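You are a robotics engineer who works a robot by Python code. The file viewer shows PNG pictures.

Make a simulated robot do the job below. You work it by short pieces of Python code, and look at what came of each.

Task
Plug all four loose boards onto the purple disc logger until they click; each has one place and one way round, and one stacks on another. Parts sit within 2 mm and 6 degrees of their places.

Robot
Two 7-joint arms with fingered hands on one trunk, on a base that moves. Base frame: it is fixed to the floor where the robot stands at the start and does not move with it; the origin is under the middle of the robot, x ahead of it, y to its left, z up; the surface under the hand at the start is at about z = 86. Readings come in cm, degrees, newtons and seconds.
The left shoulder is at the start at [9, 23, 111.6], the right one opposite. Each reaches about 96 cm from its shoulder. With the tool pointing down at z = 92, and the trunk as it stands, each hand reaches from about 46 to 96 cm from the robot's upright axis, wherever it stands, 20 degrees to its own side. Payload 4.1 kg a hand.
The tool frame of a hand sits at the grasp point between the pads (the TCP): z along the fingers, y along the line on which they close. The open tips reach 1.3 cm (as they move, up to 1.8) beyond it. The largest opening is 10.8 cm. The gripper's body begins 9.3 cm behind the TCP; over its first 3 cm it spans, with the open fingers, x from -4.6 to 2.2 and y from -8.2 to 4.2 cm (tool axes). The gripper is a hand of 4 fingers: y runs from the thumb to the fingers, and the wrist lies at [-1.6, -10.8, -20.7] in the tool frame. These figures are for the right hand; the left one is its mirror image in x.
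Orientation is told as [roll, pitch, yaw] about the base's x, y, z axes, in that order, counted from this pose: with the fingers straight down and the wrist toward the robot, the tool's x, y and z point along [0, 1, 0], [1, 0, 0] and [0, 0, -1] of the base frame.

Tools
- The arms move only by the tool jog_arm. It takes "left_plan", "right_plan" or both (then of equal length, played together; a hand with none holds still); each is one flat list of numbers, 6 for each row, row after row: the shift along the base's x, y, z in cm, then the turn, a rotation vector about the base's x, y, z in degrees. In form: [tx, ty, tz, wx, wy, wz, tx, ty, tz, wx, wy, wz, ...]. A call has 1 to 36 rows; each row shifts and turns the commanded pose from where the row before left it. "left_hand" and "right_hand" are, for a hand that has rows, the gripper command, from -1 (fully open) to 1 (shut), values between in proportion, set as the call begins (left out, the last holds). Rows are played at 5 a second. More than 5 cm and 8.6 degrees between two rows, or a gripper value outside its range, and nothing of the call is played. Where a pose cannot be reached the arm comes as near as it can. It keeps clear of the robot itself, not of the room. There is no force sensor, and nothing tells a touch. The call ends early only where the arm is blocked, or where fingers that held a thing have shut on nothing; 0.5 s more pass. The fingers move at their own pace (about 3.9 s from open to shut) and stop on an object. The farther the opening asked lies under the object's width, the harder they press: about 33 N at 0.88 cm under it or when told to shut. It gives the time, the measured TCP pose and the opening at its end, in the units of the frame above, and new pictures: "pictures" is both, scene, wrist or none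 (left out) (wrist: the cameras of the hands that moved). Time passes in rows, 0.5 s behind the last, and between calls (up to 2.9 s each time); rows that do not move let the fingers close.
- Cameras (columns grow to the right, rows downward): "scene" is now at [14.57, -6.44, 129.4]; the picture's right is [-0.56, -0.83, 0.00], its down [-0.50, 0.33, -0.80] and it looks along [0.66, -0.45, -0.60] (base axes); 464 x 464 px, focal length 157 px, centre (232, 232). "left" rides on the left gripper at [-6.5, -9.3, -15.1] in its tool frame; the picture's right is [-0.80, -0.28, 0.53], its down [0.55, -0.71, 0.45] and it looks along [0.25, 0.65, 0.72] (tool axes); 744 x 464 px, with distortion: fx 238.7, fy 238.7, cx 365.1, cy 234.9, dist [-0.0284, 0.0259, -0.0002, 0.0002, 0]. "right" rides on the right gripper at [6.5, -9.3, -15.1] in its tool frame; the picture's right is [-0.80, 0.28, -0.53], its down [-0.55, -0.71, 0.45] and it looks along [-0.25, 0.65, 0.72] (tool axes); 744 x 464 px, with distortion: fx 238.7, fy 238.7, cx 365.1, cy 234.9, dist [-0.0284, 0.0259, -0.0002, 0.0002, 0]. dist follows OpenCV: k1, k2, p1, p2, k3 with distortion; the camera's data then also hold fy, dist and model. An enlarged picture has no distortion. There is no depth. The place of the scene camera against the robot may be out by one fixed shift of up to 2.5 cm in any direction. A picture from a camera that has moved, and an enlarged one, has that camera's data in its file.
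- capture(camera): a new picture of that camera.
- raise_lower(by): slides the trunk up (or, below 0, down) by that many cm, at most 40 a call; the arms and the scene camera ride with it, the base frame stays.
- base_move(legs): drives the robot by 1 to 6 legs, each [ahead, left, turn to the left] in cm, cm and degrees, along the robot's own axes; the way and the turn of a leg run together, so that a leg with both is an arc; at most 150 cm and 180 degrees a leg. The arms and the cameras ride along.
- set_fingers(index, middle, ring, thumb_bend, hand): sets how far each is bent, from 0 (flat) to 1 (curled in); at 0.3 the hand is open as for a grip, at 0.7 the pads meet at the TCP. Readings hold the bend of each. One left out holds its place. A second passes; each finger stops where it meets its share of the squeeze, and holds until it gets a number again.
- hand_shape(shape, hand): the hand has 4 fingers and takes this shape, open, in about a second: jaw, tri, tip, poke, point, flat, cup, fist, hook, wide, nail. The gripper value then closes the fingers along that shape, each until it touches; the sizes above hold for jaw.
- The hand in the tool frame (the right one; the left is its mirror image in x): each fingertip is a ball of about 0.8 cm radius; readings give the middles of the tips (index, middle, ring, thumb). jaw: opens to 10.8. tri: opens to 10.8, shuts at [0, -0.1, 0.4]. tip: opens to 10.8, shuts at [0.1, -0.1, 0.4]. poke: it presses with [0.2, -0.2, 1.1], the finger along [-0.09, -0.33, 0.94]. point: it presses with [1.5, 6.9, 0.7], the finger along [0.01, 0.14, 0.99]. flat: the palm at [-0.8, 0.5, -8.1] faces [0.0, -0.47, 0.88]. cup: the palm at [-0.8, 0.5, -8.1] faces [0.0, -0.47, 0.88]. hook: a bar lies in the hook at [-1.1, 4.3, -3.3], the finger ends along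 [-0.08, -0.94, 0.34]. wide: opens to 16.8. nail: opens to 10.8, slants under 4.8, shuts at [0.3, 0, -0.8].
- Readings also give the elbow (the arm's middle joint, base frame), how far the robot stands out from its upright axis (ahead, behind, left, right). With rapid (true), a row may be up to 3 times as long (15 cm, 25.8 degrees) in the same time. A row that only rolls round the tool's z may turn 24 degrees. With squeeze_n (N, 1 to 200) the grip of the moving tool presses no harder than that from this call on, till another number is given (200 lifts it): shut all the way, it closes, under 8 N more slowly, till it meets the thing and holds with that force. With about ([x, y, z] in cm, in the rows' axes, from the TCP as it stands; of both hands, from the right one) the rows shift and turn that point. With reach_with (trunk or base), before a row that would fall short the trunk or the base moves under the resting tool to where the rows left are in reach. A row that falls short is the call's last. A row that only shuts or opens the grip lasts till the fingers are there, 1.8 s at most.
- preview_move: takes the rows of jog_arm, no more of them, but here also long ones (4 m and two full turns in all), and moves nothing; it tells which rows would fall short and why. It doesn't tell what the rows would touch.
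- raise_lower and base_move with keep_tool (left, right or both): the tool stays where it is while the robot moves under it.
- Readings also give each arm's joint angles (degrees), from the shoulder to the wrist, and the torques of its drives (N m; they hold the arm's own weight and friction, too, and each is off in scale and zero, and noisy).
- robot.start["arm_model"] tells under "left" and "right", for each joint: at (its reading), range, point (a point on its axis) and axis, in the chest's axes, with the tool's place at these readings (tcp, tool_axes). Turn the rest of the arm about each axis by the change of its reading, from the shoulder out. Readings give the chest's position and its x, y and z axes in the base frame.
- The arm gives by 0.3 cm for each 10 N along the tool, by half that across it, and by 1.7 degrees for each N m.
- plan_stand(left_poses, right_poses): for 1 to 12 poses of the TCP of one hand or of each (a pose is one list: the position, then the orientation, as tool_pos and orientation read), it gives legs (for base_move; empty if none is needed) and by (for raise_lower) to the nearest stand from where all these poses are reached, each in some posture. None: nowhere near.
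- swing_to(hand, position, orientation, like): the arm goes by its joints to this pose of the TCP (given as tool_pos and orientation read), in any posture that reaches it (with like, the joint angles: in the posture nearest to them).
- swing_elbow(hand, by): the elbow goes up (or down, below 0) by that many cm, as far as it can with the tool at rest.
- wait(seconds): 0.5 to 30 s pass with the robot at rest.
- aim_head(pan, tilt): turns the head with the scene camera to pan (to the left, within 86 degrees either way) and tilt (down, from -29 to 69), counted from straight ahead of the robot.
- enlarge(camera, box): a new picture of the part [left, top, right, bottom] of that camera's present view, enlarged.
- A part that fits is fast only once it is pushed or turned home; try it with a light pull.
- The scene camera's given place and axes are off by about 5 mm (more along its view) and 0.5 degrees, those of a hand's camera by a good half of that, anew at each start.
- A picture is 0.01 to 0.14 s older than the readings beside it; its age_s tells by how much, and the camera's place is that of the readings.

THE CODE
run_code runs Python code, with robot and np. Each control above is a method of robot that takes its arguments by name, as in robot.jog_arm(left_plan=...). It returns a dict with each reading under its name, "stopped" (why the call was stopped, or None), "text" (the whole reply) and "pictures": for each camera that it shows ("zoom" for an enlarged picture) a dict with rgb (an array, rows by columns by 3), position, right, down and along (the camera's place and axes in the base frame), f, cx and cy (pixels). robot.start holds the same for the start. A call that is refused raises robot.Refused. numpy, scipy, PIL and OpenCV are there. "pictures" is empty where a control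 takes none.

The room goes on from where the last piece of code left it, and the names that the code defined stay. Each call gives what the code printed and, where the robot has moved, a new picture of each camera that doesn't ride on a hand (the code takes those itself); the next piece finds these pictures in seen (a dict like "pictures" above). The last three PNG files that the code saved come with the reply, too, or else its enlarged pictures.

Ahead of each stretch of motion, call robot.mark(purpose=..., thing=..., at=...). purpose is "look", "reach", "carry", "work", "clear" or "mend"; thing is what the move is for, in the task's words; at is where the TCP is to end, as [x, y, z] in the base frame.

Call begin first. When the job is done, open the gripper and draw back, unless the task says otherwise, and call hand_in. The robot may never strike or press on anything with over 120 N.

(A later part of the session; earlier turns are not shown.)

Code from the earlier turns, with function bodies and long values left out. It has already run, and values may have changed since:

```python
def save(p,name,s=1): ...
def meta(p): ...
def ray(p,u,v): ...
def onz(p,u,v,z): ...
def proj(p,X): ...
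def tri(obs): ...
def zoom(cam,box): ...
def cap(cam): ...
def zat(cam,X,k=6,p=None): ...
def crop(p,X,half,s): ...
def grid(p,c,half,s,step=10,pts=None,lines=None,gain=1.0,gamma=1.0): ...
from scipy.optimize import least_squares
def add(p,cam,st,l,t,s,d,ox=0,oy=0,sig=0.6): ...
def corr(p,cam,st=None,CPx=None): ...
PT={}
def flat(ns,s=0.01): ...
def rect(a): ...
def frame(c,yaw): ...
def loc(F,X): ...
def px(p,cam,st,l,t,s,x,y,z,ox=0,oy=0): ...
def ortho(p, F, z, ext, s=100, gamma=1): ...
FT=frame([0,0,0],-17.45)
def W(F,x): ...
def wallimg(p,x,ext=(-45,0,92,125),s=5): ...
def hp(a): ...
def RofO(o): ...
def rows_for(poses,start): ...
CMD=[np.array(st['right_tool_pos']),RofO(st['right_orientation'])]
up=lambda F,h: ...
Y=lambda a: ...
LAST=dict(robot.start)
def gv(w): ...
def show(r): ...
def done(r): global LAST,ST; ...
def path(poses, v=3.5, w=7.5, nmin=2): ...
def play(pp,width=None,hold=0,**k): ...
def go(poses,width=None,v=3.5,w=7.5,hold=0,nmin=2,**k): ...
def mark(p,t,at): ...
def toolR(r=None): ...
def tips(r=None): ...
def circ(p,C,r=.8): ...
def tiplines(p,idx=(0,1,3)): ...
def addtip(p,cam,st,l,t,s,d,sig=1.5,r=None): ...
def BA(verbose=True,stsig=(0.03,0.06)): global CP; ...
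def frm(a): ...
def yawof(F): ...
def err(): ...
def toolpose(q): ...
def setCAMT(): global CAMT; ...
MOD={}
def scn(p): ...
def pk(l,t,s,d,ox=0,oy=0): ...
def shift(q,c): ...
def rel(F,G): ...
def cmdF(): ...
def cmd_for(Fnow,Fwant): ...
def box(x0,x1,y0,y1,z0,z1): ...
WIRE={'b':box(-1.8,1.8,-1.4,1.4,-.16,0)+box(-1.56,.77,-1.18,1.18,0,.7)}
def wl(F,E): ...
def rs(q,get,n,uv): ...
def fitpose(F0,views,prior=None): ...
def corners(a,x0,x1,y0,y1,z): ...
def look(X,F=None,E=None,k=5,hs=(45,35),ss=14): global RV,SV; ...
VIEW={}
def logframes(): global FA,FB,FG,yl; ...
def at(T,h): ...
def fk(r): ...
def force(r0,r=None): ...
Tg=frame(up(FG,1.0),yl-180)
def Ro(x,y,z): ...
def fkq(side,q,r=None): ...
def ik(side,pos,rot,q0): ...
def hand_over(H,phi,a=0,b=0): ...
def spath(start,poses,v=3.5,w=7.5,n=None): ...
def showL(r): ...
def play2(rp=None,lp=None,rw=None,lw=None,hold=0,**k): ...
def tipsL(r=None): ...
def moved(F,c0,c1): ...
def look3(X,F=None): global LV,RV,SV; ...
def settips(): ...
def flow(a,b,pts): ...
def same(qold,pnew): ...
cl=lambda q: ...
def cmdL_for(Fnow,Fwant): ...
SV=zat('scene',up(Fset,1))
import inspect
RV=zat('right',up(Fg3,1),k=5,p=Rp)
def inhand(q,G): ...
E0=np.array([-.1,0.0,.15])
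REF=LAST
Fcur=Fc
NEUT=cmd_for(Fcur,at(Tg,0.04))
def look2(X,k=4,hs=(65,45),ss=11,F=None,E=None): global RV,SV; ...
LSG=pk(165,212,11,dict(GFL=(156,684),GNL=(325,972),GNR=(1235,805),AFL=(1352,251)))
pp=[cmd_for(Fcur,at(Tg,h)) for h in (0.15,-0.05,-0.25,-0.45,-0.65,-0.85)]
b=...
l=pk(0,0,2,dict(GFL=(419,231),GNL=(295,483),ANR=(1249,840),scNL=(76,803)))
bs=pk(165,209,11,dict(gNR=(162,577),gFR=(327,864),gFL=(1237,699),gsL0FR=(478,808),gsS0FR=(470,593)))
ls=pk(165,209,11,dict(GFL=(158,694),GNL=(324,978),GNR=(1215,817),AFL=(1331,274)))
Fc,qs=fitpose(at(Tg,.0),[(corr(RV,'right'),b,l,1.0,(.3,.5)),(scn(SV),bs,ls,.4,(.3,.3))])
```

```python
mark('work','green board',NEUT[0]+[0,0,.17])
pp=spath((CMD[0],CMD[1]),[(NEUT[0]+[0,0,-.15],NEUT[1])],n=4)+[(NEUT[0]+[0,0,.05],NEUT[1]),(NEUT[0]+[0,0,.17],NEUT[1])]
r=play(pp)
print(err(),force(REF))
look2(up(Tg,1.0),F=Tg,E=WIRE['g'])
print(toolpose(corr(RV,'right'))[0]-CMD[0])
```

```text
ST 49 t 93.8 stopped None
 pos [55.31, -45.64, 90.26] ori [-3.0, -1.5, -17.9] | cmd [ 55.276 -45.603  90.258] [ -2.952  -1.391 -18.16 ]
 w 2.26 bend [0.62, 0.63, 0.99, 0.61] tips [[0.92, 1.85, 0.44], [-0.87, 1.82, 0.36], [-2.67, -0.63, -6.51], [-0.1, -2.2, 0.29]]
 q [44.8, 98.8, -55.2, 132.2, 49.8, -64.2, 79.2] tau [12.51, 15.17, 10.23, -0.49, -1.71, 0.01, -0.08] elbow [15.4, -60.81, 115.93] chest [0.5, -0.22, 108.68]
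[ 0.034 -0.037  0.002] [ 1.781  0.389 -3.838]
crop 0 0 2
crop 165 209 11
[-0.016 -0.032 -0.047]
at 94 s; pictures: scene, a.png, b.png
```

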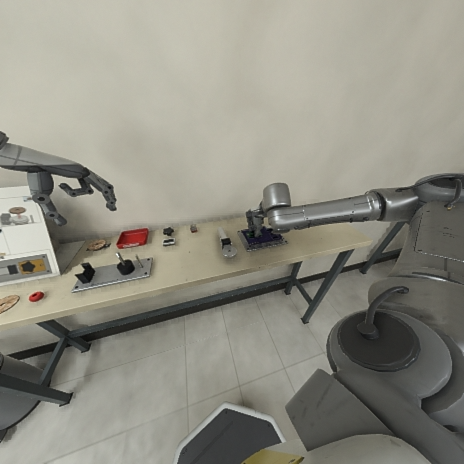

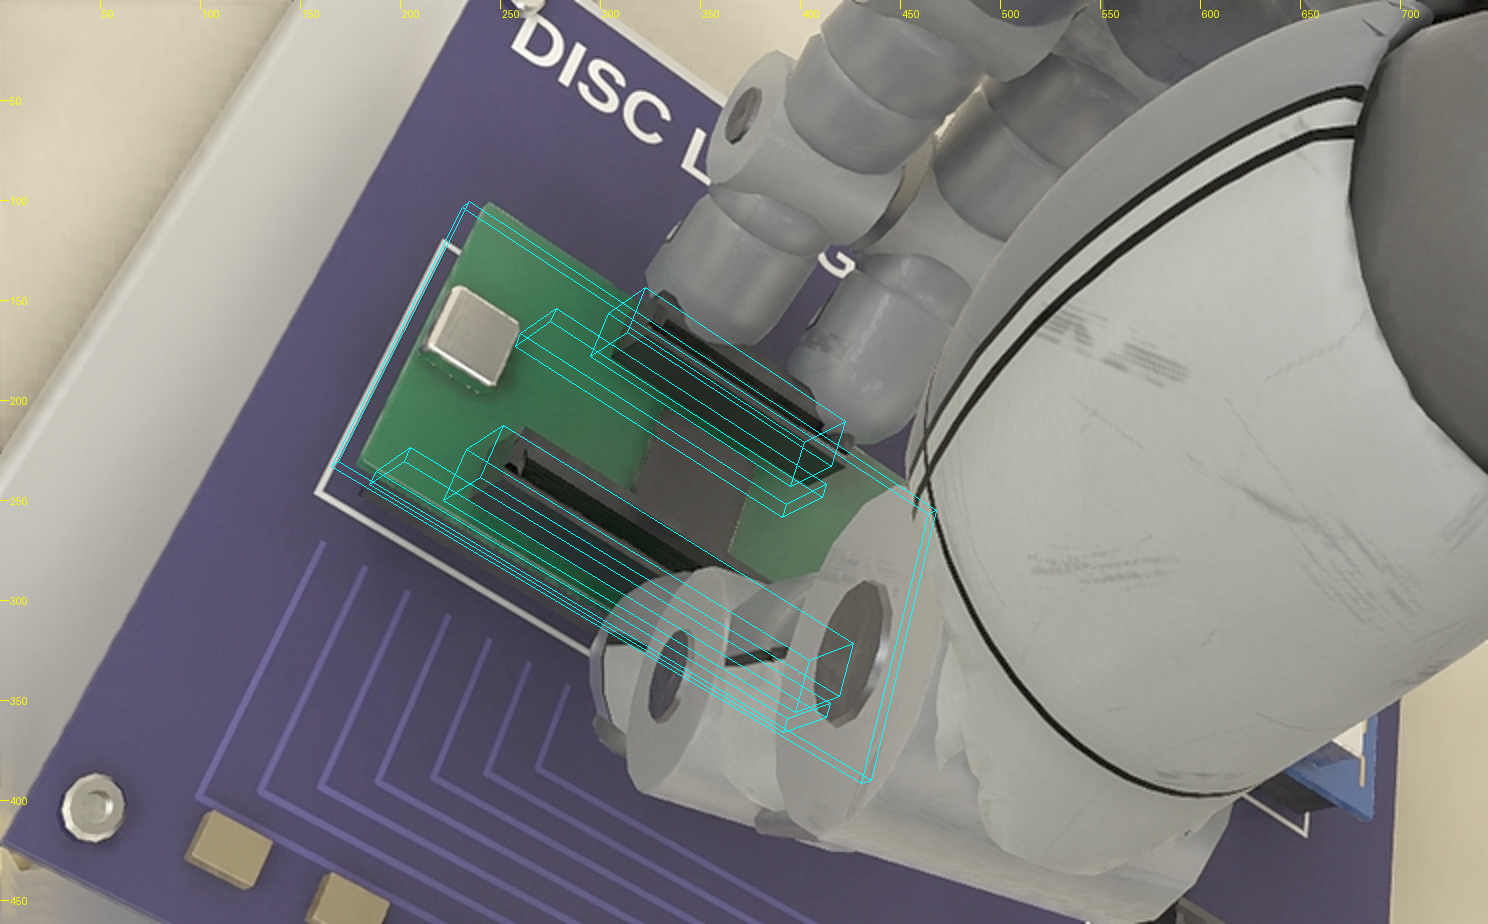

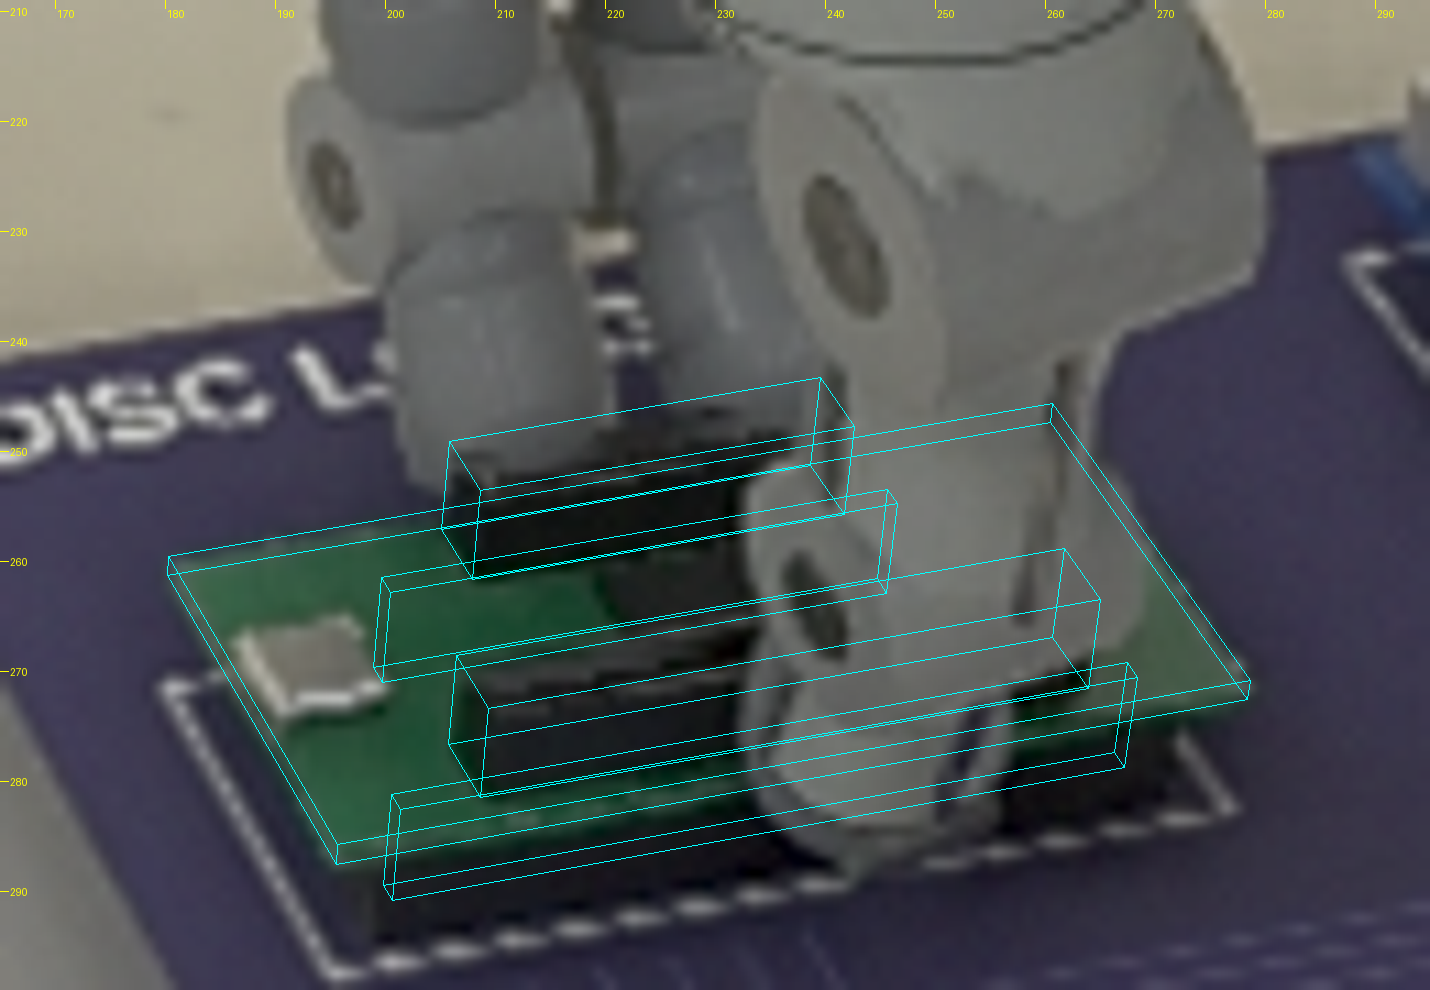

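```python
print({k:np.round(v,2).tolist() for k,v in MOD.items() if not k.startswith('g')})
Fs=frm('ds'); print(Fs[0],yawof(Fs),loc(FT,Fs[0]))
for n in ['dsFL','dsFR','dsNR','dsNL','dNL','dNR']: print(n,loc(Fs,PT[n]))
S1=zat('scene',Fs[0]); 
save(grid(scn(S1),Fs[0],(60,50),10,10,gamma=.65,pts=[PT[n] for n in PT if n[0]=='d']),'a.png')
Fr=frm('r'); print(Fr[0],yawof(Fr),loc(FT,Fr[0]))
S2=zat('scene',Fr[0]); 
save(grid(scn(S2),Fr[0],(40,32),15,10,gamma=.65,pts=[PT[n] for n in PT if n[0]=='r']),'b.png')
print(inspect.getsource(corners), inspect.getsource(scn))
print(VIEW.keys())
```

```text
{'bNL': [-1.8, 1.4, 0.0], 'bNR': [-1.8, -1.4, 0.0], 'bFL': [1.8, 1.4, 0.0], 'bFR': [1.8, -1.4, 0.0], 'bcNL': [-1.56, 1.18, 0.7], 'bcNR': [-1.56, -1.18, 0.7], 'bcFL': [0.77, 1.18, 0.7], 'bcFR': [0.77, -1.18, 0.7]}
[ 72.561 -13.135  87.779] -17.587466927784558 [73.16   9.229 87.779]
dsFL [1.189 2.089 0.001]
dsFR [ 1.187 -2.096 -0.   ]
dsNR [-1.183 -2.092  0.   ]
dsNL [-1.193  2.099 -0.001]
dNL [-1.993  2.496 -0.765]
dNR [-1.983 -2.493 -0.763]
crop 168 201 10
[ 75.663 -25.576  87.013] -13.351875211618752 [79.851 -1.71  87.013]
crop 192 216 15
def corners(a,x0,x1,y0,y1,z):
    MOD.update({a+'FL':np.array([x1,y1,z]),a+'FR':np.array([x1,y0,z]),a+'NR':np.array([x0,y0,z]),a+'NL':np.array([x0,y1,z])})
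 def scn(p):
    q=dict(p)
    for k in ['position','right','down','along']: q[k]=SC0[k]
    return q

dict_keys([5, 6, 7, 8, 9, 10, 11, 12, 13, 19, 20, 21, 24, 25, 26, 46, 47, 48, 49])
at 94 s; pictures: a.png, b.png
```

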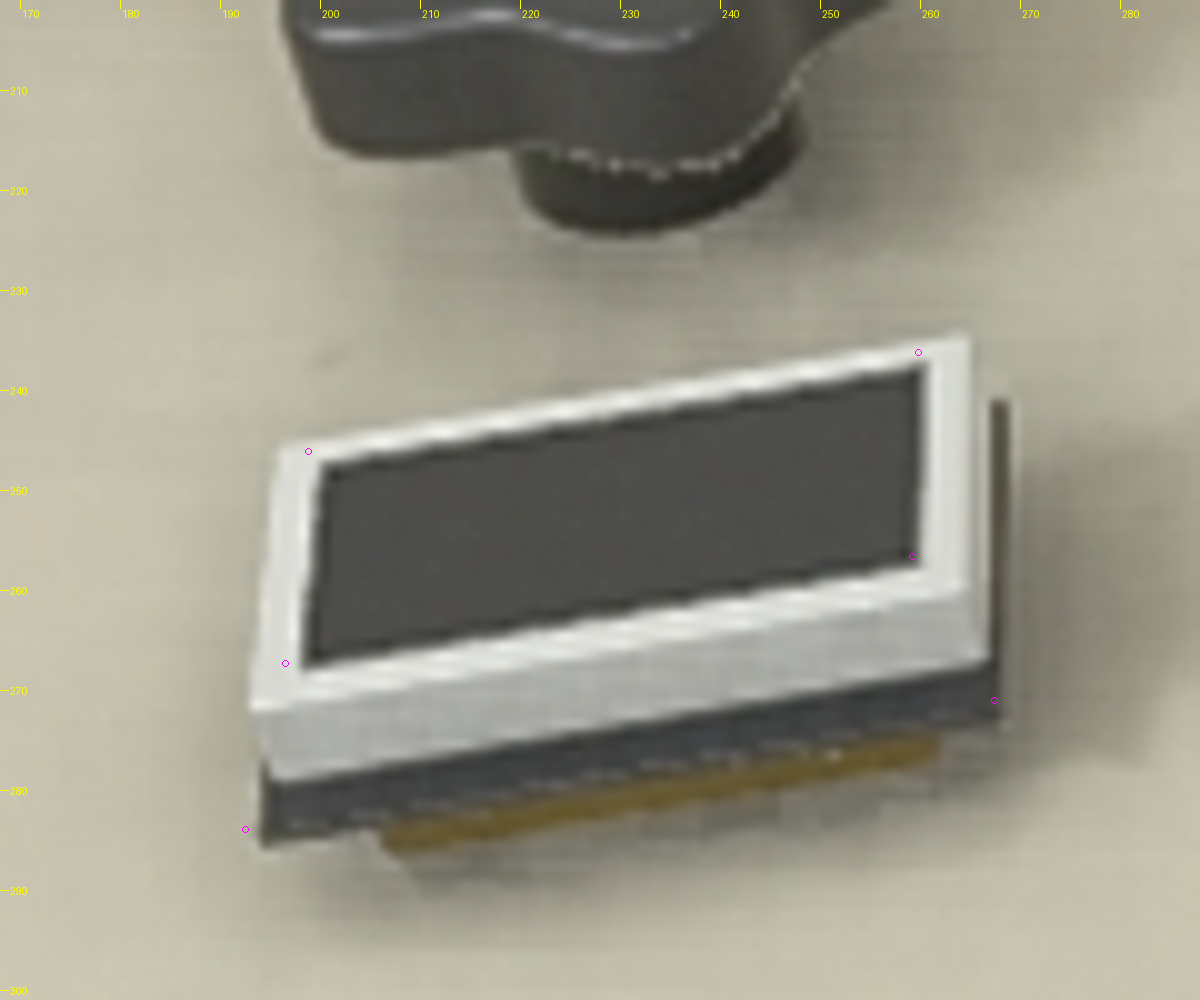

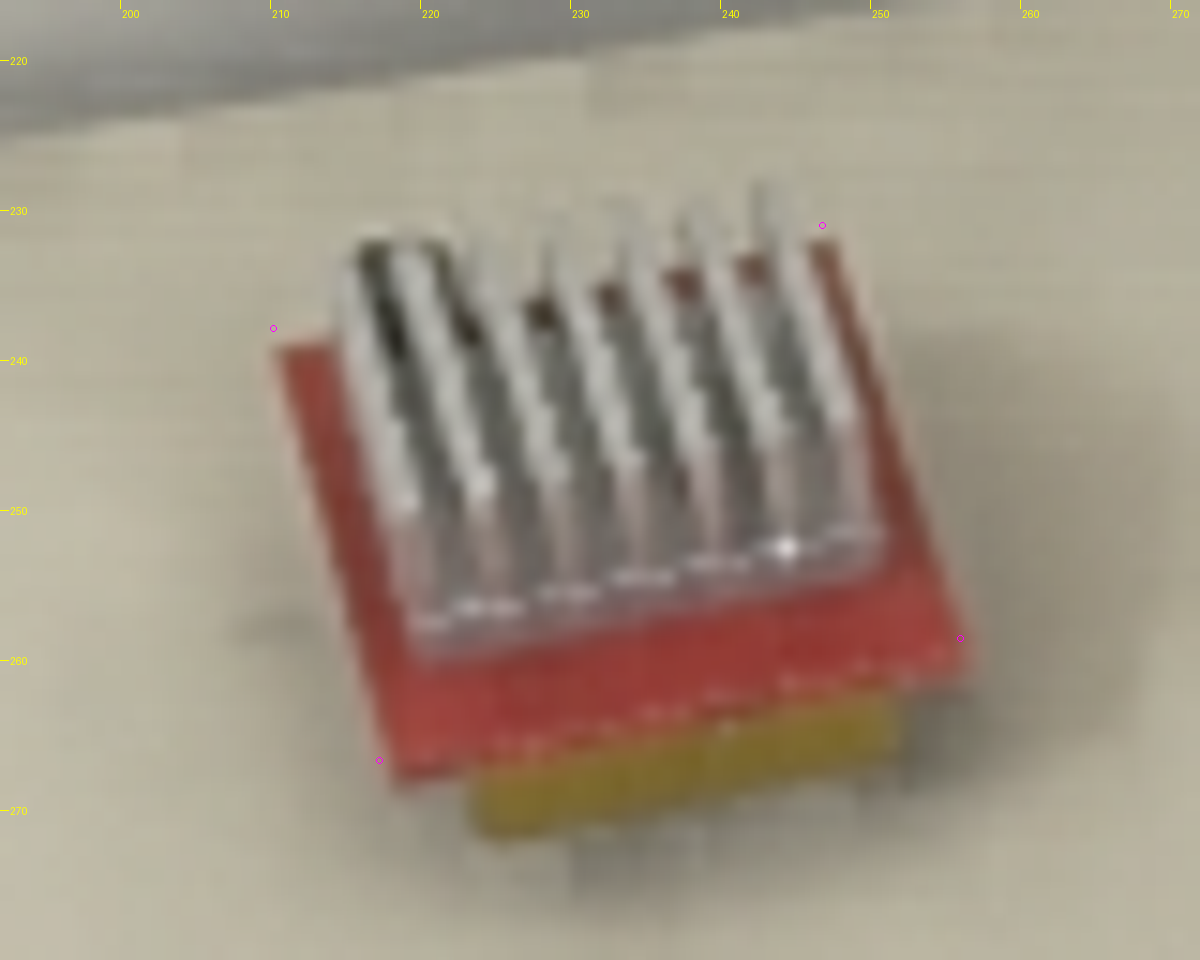

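```python
corners('d',-1.8,1.8,-2.5,2.5,0); corners('ds',-0.99,1.39,-2.095,2.095,0.77); corners('df',-1.3,1.7,-2.4,2.4,0.75); corners('d0',-1.3,1.7,-2.4,2.4,0.0)
corners('du',-1.8,1.8,-2.5,2.5,-.16)
WIRE['d']=box(-1.8,1.8,-2.5,2.5,-.16,0)+box(-1.3,1.7,-2.4,2.4,0,.75)+box(-0.99,1.39,-2.095,2.095,.75,.77)+box(-1.19,-1.02,-1.92,1.92,-.92,-.16)
Fd=frame(W(Fs,[-0.2,0,-0.78]),yawof(Fs))
mark('clear','green board',NEUT[0]+[0,0,3])
r=play([(NEUT[0],NEUT[1])],width=6.6,hold=2)
Hd=W(Fd,[0.1,0.06,3.8])-E0; Od=RofO([0,0,yawof(Fd)+90])
A=CMD[0]+[0,0,3.0]
B=CMD[0]+0.2*(Hd-CMD[0]);B[2]=95
C=CMD[0]+0.9*(Hd-CMD[0]);C[2]=94.5
pp=spath(CMD,[(A,CMD[1]),(B,RofO([0,0,0])),(C,RofO([0,0,66])),(Hd,Od)],v=3.0)
pv=robot.preview_move(right_plan=rows_for(pp,CMD)); print(len(pp),pv['text'][:600])
```

```text
ST 50 t 94.9 stopped None
 pos [55.27, -45.72, 90.14] ori [-3.0, -1.5, -17.9] | cmd [ 55.276 -45.603  90.088] [ -2.952  -1.391 -18.16 ]
 w 4.04 bend [0.55, 0.54, 0.97, 0.55] tips [[0.96, 2.98, 0.45], [-0.86, 2.9, 0.37], [-2.65, -0.78, -6.29], [-0.3, -2.94, 0.26]]
 q [44.7, 98.8, -55.2, 132.1, 49.8, -64.1, 79.2] tau [10.92, 14.02, 8.51, -0.28, -1.47, 0.15, -0.14] elbow [15.74, -60.7, 116.17] chest [0.35, -0.17, 108.73]
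16 every row is in reach
right fingertips at the last pose, as now bent (base frame): [[72.8, -9.0, 90.3], [74.7, -9.6, 90.3], [75.0, -14.6, 96.7], [71.8, -17.0, 90.4]]
at 95 s; pictures: scene
```

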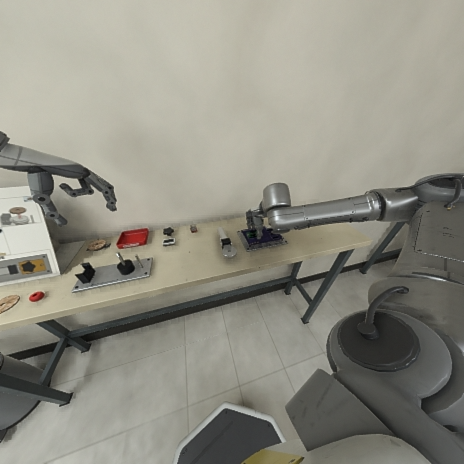

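```python
mark('reach','display board',Hd)
r=play(pp)
look2(Fd[0],k=4,hs=(70,50),ss=10)
Rp=cap('right'); save(Rp['rgb'],'c.png',2)
```

```text
ST 51 t 98.8 stopped None
 pos [72.55, -12.9, 90.81] ori [0.0, 0.0, 72.3] | cmd [ 72.584 -13.047  90.649] [ 0.     0.    72.413]
 w 6.52 bend [0.46, 0.46, 0.95, 0.46] tips [[1.05, 3.89, 0.38], [-0.9, 3.97, 0.42], [-2.72, -0.74, -6.02], [-0.39, -4.13, 0.33]]
 q [72.8, 48.5, -54.9, 86.4, 98.2, -66.7, -23.6] tau [24.2, 9.36, 9.47, 2.33, -0.74, 0.86, -0.07] elbow [42.07, -42.9, 107.27] chest [0.63, -0.12, 108.61]
crop 0 0 2
crop 158 202 10
at 99 s; pictures: scene, a.png, b.png, c.png
```

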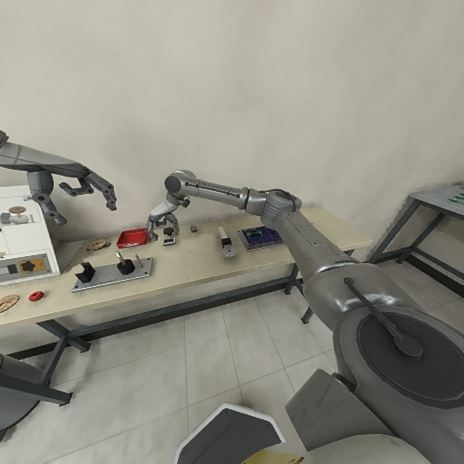

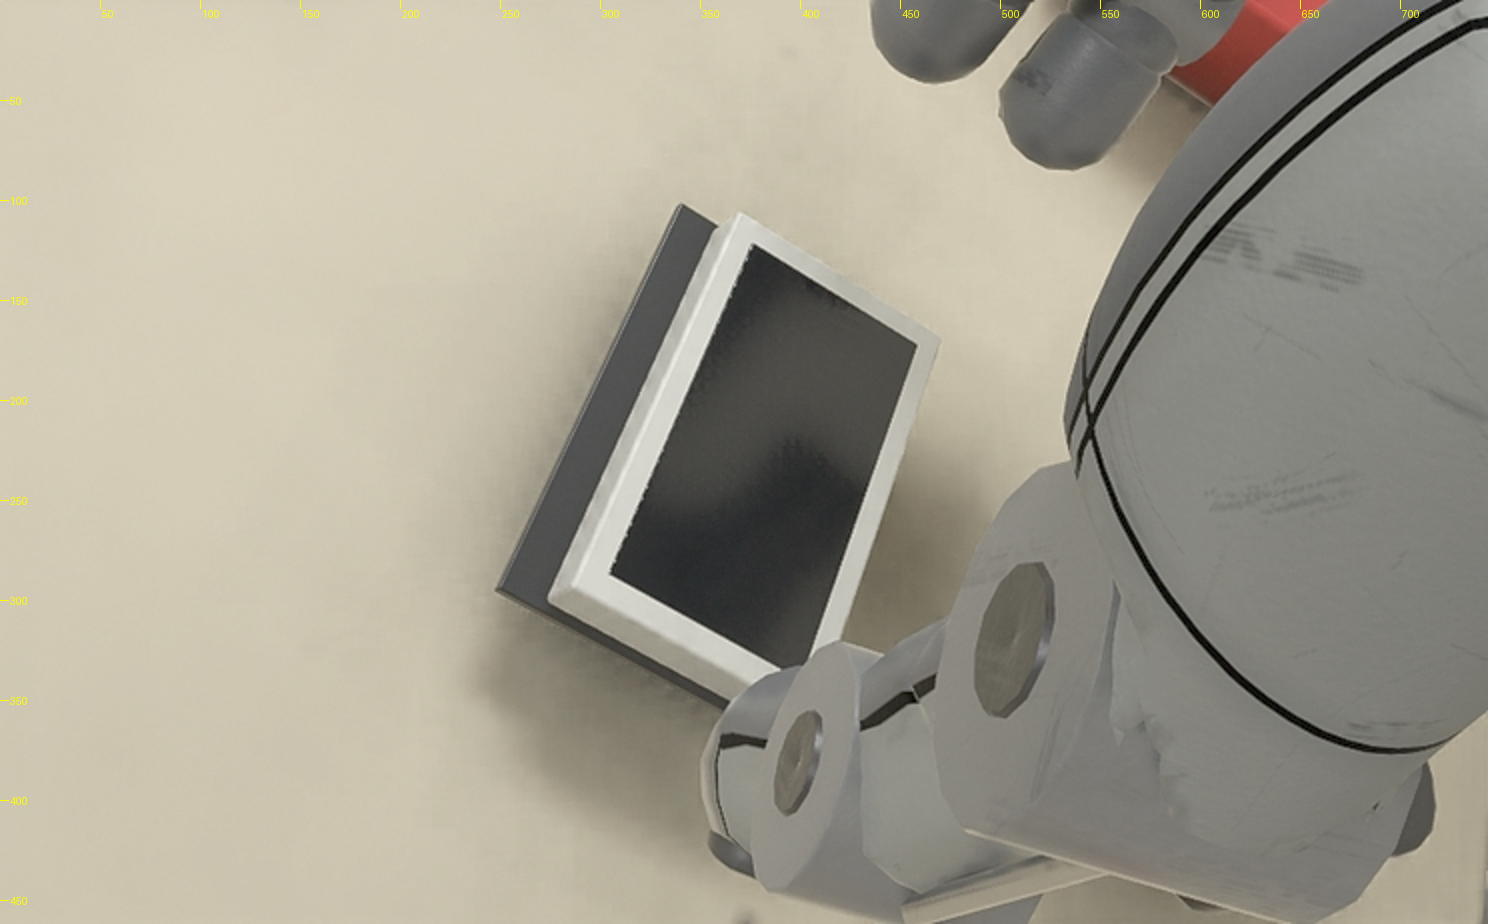

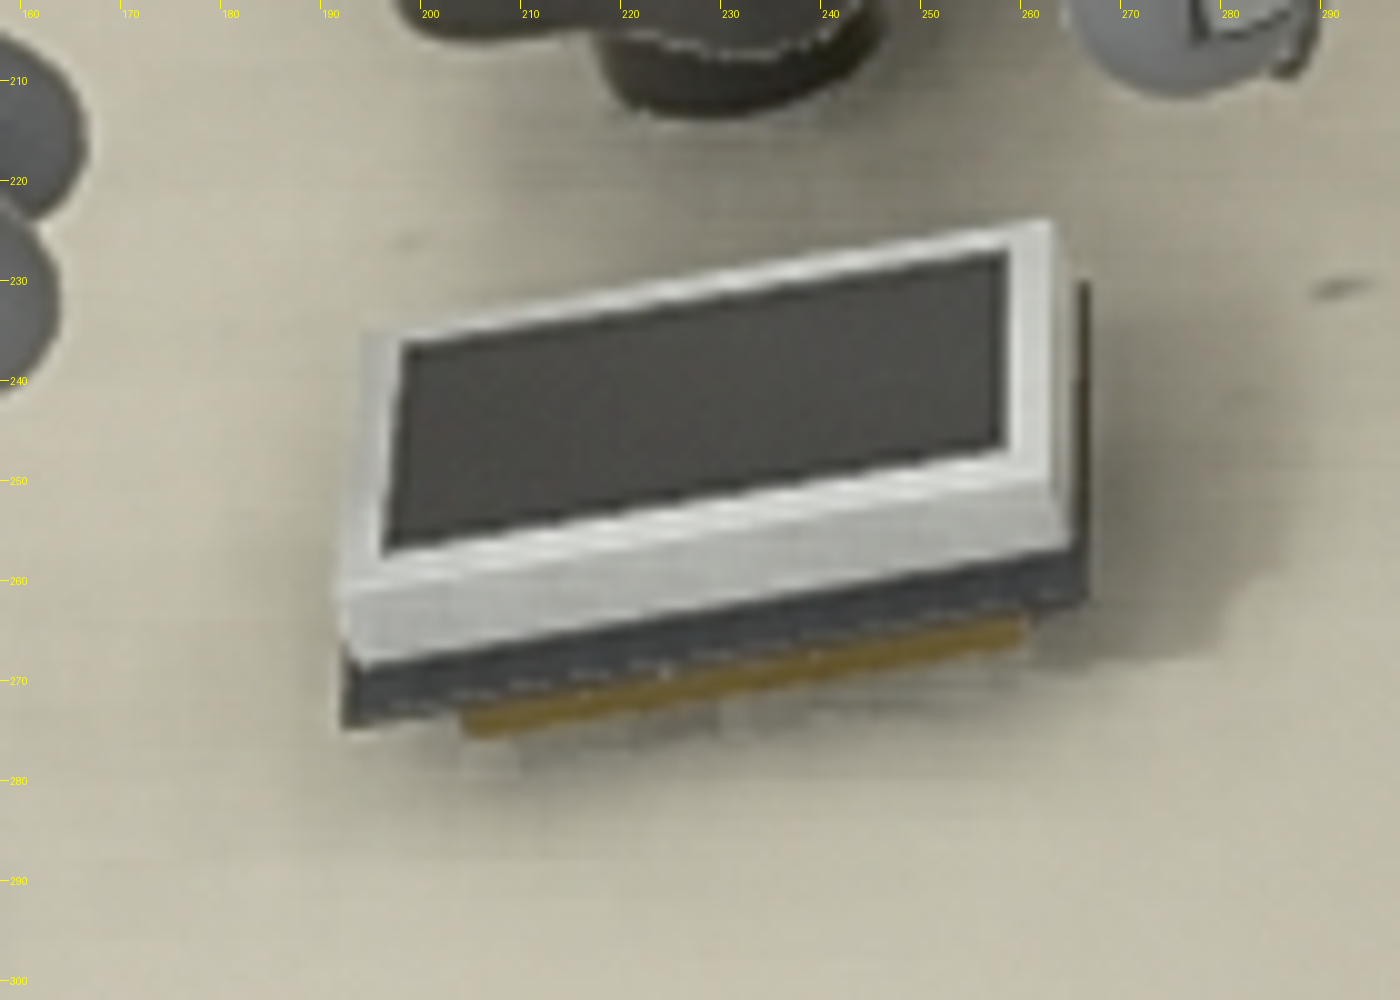

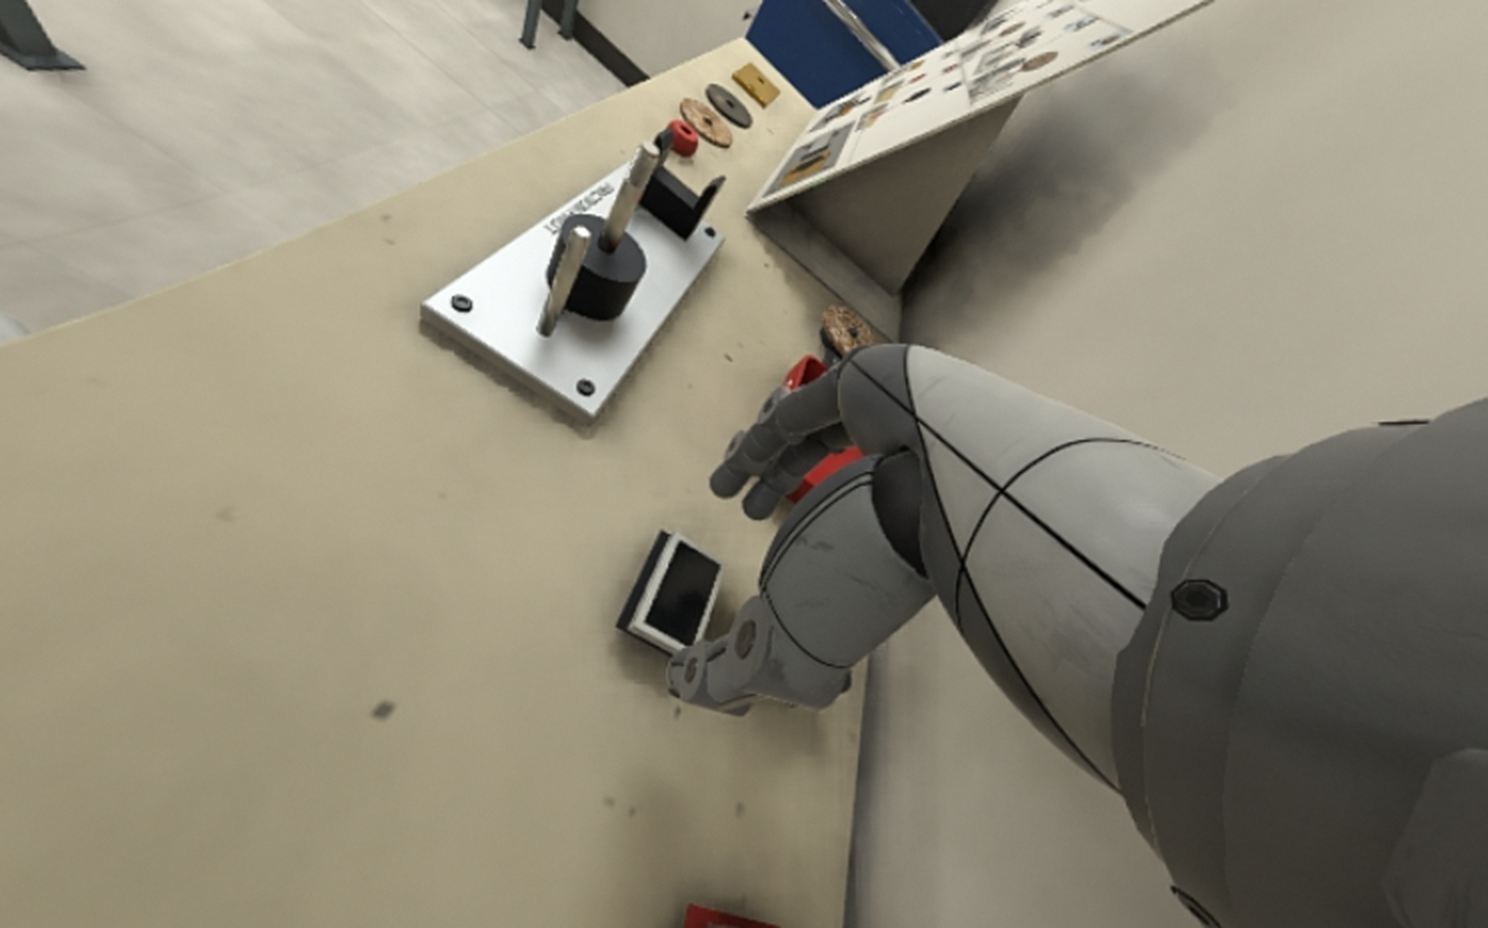

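```python
b=pk(0,0,2,dict(dNL=(682,204),dNR=(498,586),dsFL=(917,345),dsNL=(752,243),dsNR=(610,573),dfNL=(741,211),dfFL=(941,339),dfNR=(573,585),d0NR=(547,599),d0NL=(717,227)))
b.update(pk(0,0,2,{'dsFL-dsFR':(806,662),'dsNR-dsFR':(782,668),'dNR-dFR':(728,705),'dfFL-dfFR':(842,637),'d0NR-d0FR':(735,697)}))
bs=pk(158,202,10,dict(dNL=(341,715),dNR=(1088,588),dFR=(1088,281),dsFL=(403,344),dsFR=(1008,248),dsNR=(1007,448),dsNL=(381,556),dfFL=(364,333),dfFR=(1051,218),dfNR=(1051,473),dfNL=(332,598),d0NL=(360,668),d0NR=(1069,544)))
qh=corr(RV,'right');qsn=scn(SV)
def setd(p):
    a,bb,x0,x1,yy,h,sx0,sx1,sy,sh=p
    corners('d',-a,a,-bb,bb,0);corners('du',-a,a,-bb,bb,-.16); corners('ds',sx0,sx1,-sy,sy,sh); corners('df',x0,x1,-yy,yy,h); corners('d0',x0,x1,-yy,yy,0.0)
    WIRE['d']=box(-a,a,-bb,bb,-.16,0)+box(x0,x1,-yy,yy,0,h)+box(sx0,sx1,-sy,sy,h,sh)+box(-1.19,-1.02,-1.92,1.92,-.92,-.16)
p0=np.array([1.8,2.5,-1.3,1.7,2.4,.75,-.99,1.39,2.095,.77])
def res(x):
    setd(p0+x[:10]);F=frame(Fd[0]+x[10:13],yawof(Fd)+x[13]);r=[]
    for q_,pp_,s_ in((shift(qh,x[14:20]),b,1),(shift(qsn,x[20:26]),bs,.4)):
        for n,uv in pp_.items(): r+=list(rs(q_,lambda k:W(F,MOD[k]),n,uv)/s_)
    return np.r_[r,x[:10]/.3,x[12]/.05,x[14:20]/np.repeat([.08,.15],3),x[20:26]/np.repeat([.1,.1],3)]
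so=least_squares(res,np.zeros(26));print(p0+so.x[:10],so.x[10:],np.round(res(so.x),1))
PD=p0+so.x[:10];setd(PD)
Fd1=frame(Fd[0]+so.x[10:13],yawof(Fd)+so.x[13]);q1=shift(qh,so.x[14:20]);q2=shift(qsn,so.x[20:26])
tp,tR=toolpose(q1);print(loc(Fd1,tp),np.degrees(np.arctan2(tR[1,1],tR[0,1]))-yawof(Fd1),tp-CMD[0])
save(grid(q2,Fd[0],(70,50),10,10,gamma=.65,lines=wl(Fd1,WIRE['d'])),'a.png')
S3=zat('scene',W(FT,[65,-31,89])); save(grid(scn(S3),W(FT,[64,-32,88.5]),(150,80),5,10,gamma=.6),'b.png')
```

```text
[ 1.774  2.488 -1.255  1.731  2.386  0.651 -0.953  1.43   2.095  0.685] [-0.035 -0.036  0.011  0.107  0.01  -0.031 -0.014 -0.076  0.001  0.016
 -0.016  0.049 -0.022  0.054  0.024  0.031] [-0.1 -1.2  1.3 -0.7  0.1 -0.3  0.5  0.2  0.2 -0.4 -0.9  0.2  0.8 -0.8
 -0.4  0.2  0.5 -0.2 -1.1  1.7  0.2  0.6 -0.9 -0.5 -1.2 -0.4  0.4 -0.8
 -0.  -0.3 -0.  -0.4  0.6  0.6 -0.4 -0.   0.8 -0.   0.2 -0.4 -0.4  0.6
 -0.  -0.1  0.3  0.8 -0.6 -0.1 -0.6  0.3 -0.  -0.1 -0.   0.1  0.1 -0.
 -0.3  0.1  0.1 -0.  -0.3  0.2  0.1 -0.4 -0.2 -0.5  0.   0.1 -0.2  0.5
 -0.2  0.5  0.2  0.3]
[0.042 0.127 3.748] 89.86798044520359 [-0.171  0.046  0.109]
crop 159 201 10
crop 98 187 5
at 99 s; pictures: a.png, b.png
```

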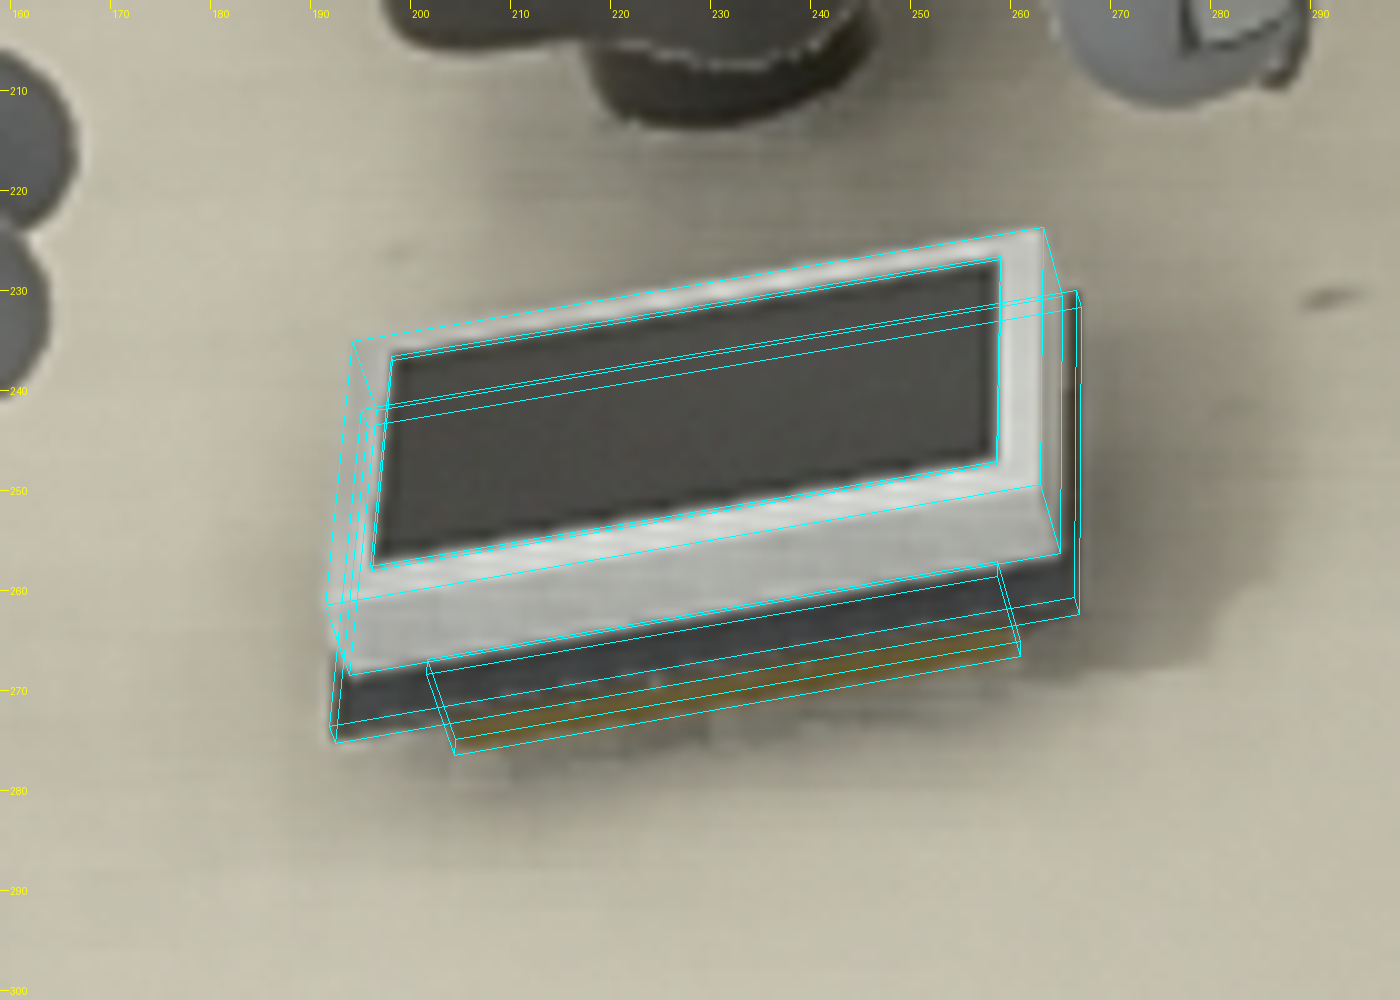

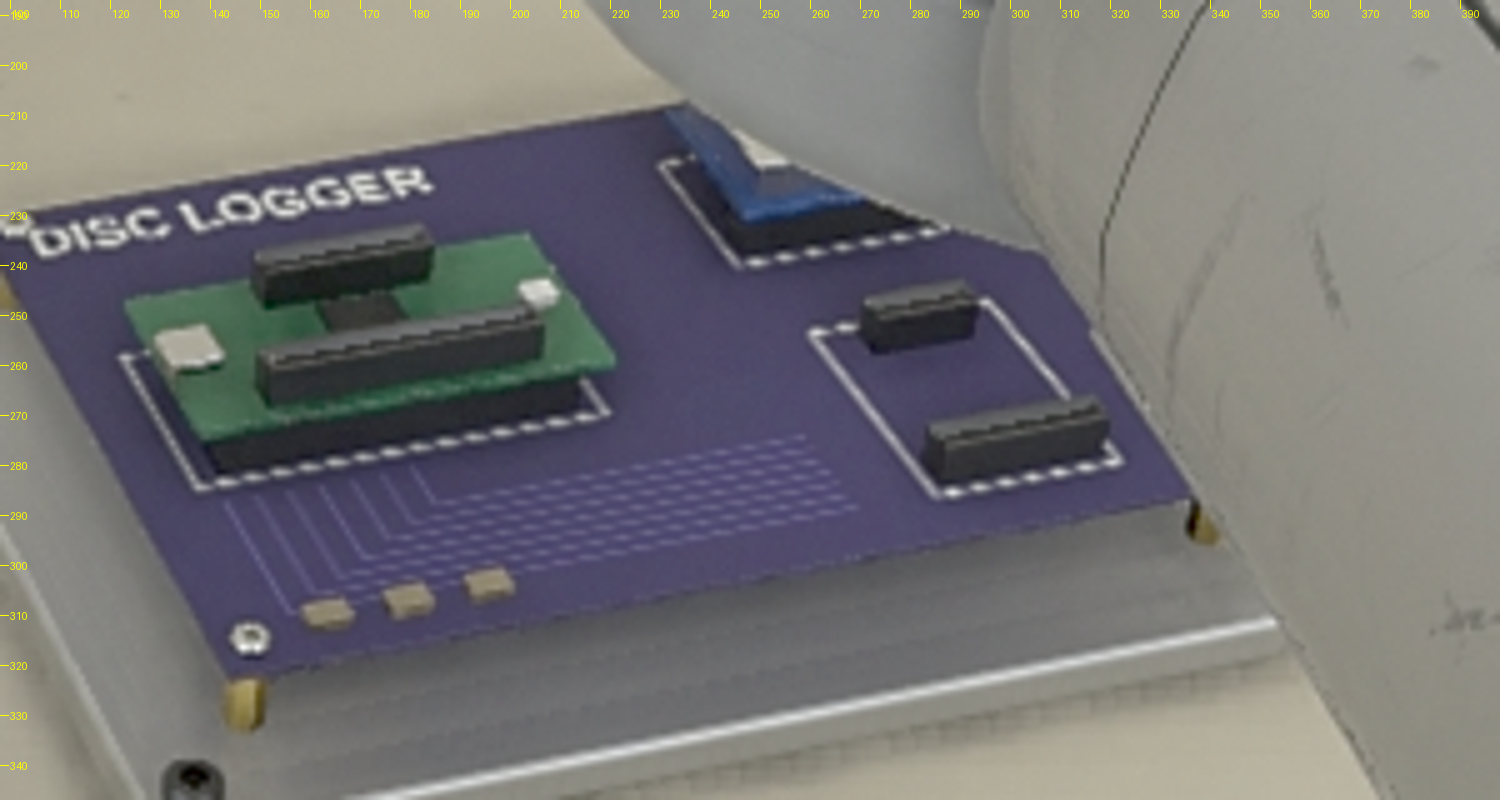

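```python
want=W(Fd1,[0.13,0.11,0.74]); P1=CMD[0]+want-tp; O1=RofO([0,0,.13])*CMD[1]
mark('reach','display board',P1)
r=play([(P1+[0,0,2.0],O1),(P1+[0,0,.6],O1),(P1,O1)])
REF0=LAST
look2(Fd[0],k=4,hs=(70,50),ss=10,F=Fd1,E=WIRE['d'])
print(loc(Fd1,toolpose(corr(RV,'right'))[0]))
```

```text
ST 52 t 99.7 stopped None
 pos [72.69, -13.04, 87.78] ori [0.1, 0.0, 72.8] | cmd [ 72.663 -13.09   87.641] [ 0.     0.    72.543]
 w 6.52 bend [0.46, 0.46, 0.95, 0.46] tips [[1.05, 3.89, 0.38], [-0.9, 3.97, 0.42], [-2.72, -0.74, -6.02], [-0.39, -4.13, 0.33]]
 q [70.5, 47.5, -55.4, 85.7, 96.9, -65.1, -25.5] tau [24.57, 9.64, 9.62, 2.56, -0.77, 0.95, 0.0] elbow [42.06, -42.69, 105.56] chest [0.62, -0.12, 108.61]
crop 0 0 2
crop 158 202 10
[0.19  0.168 0.717]
at 100 s; pictures: scene, a.png, b.png
```

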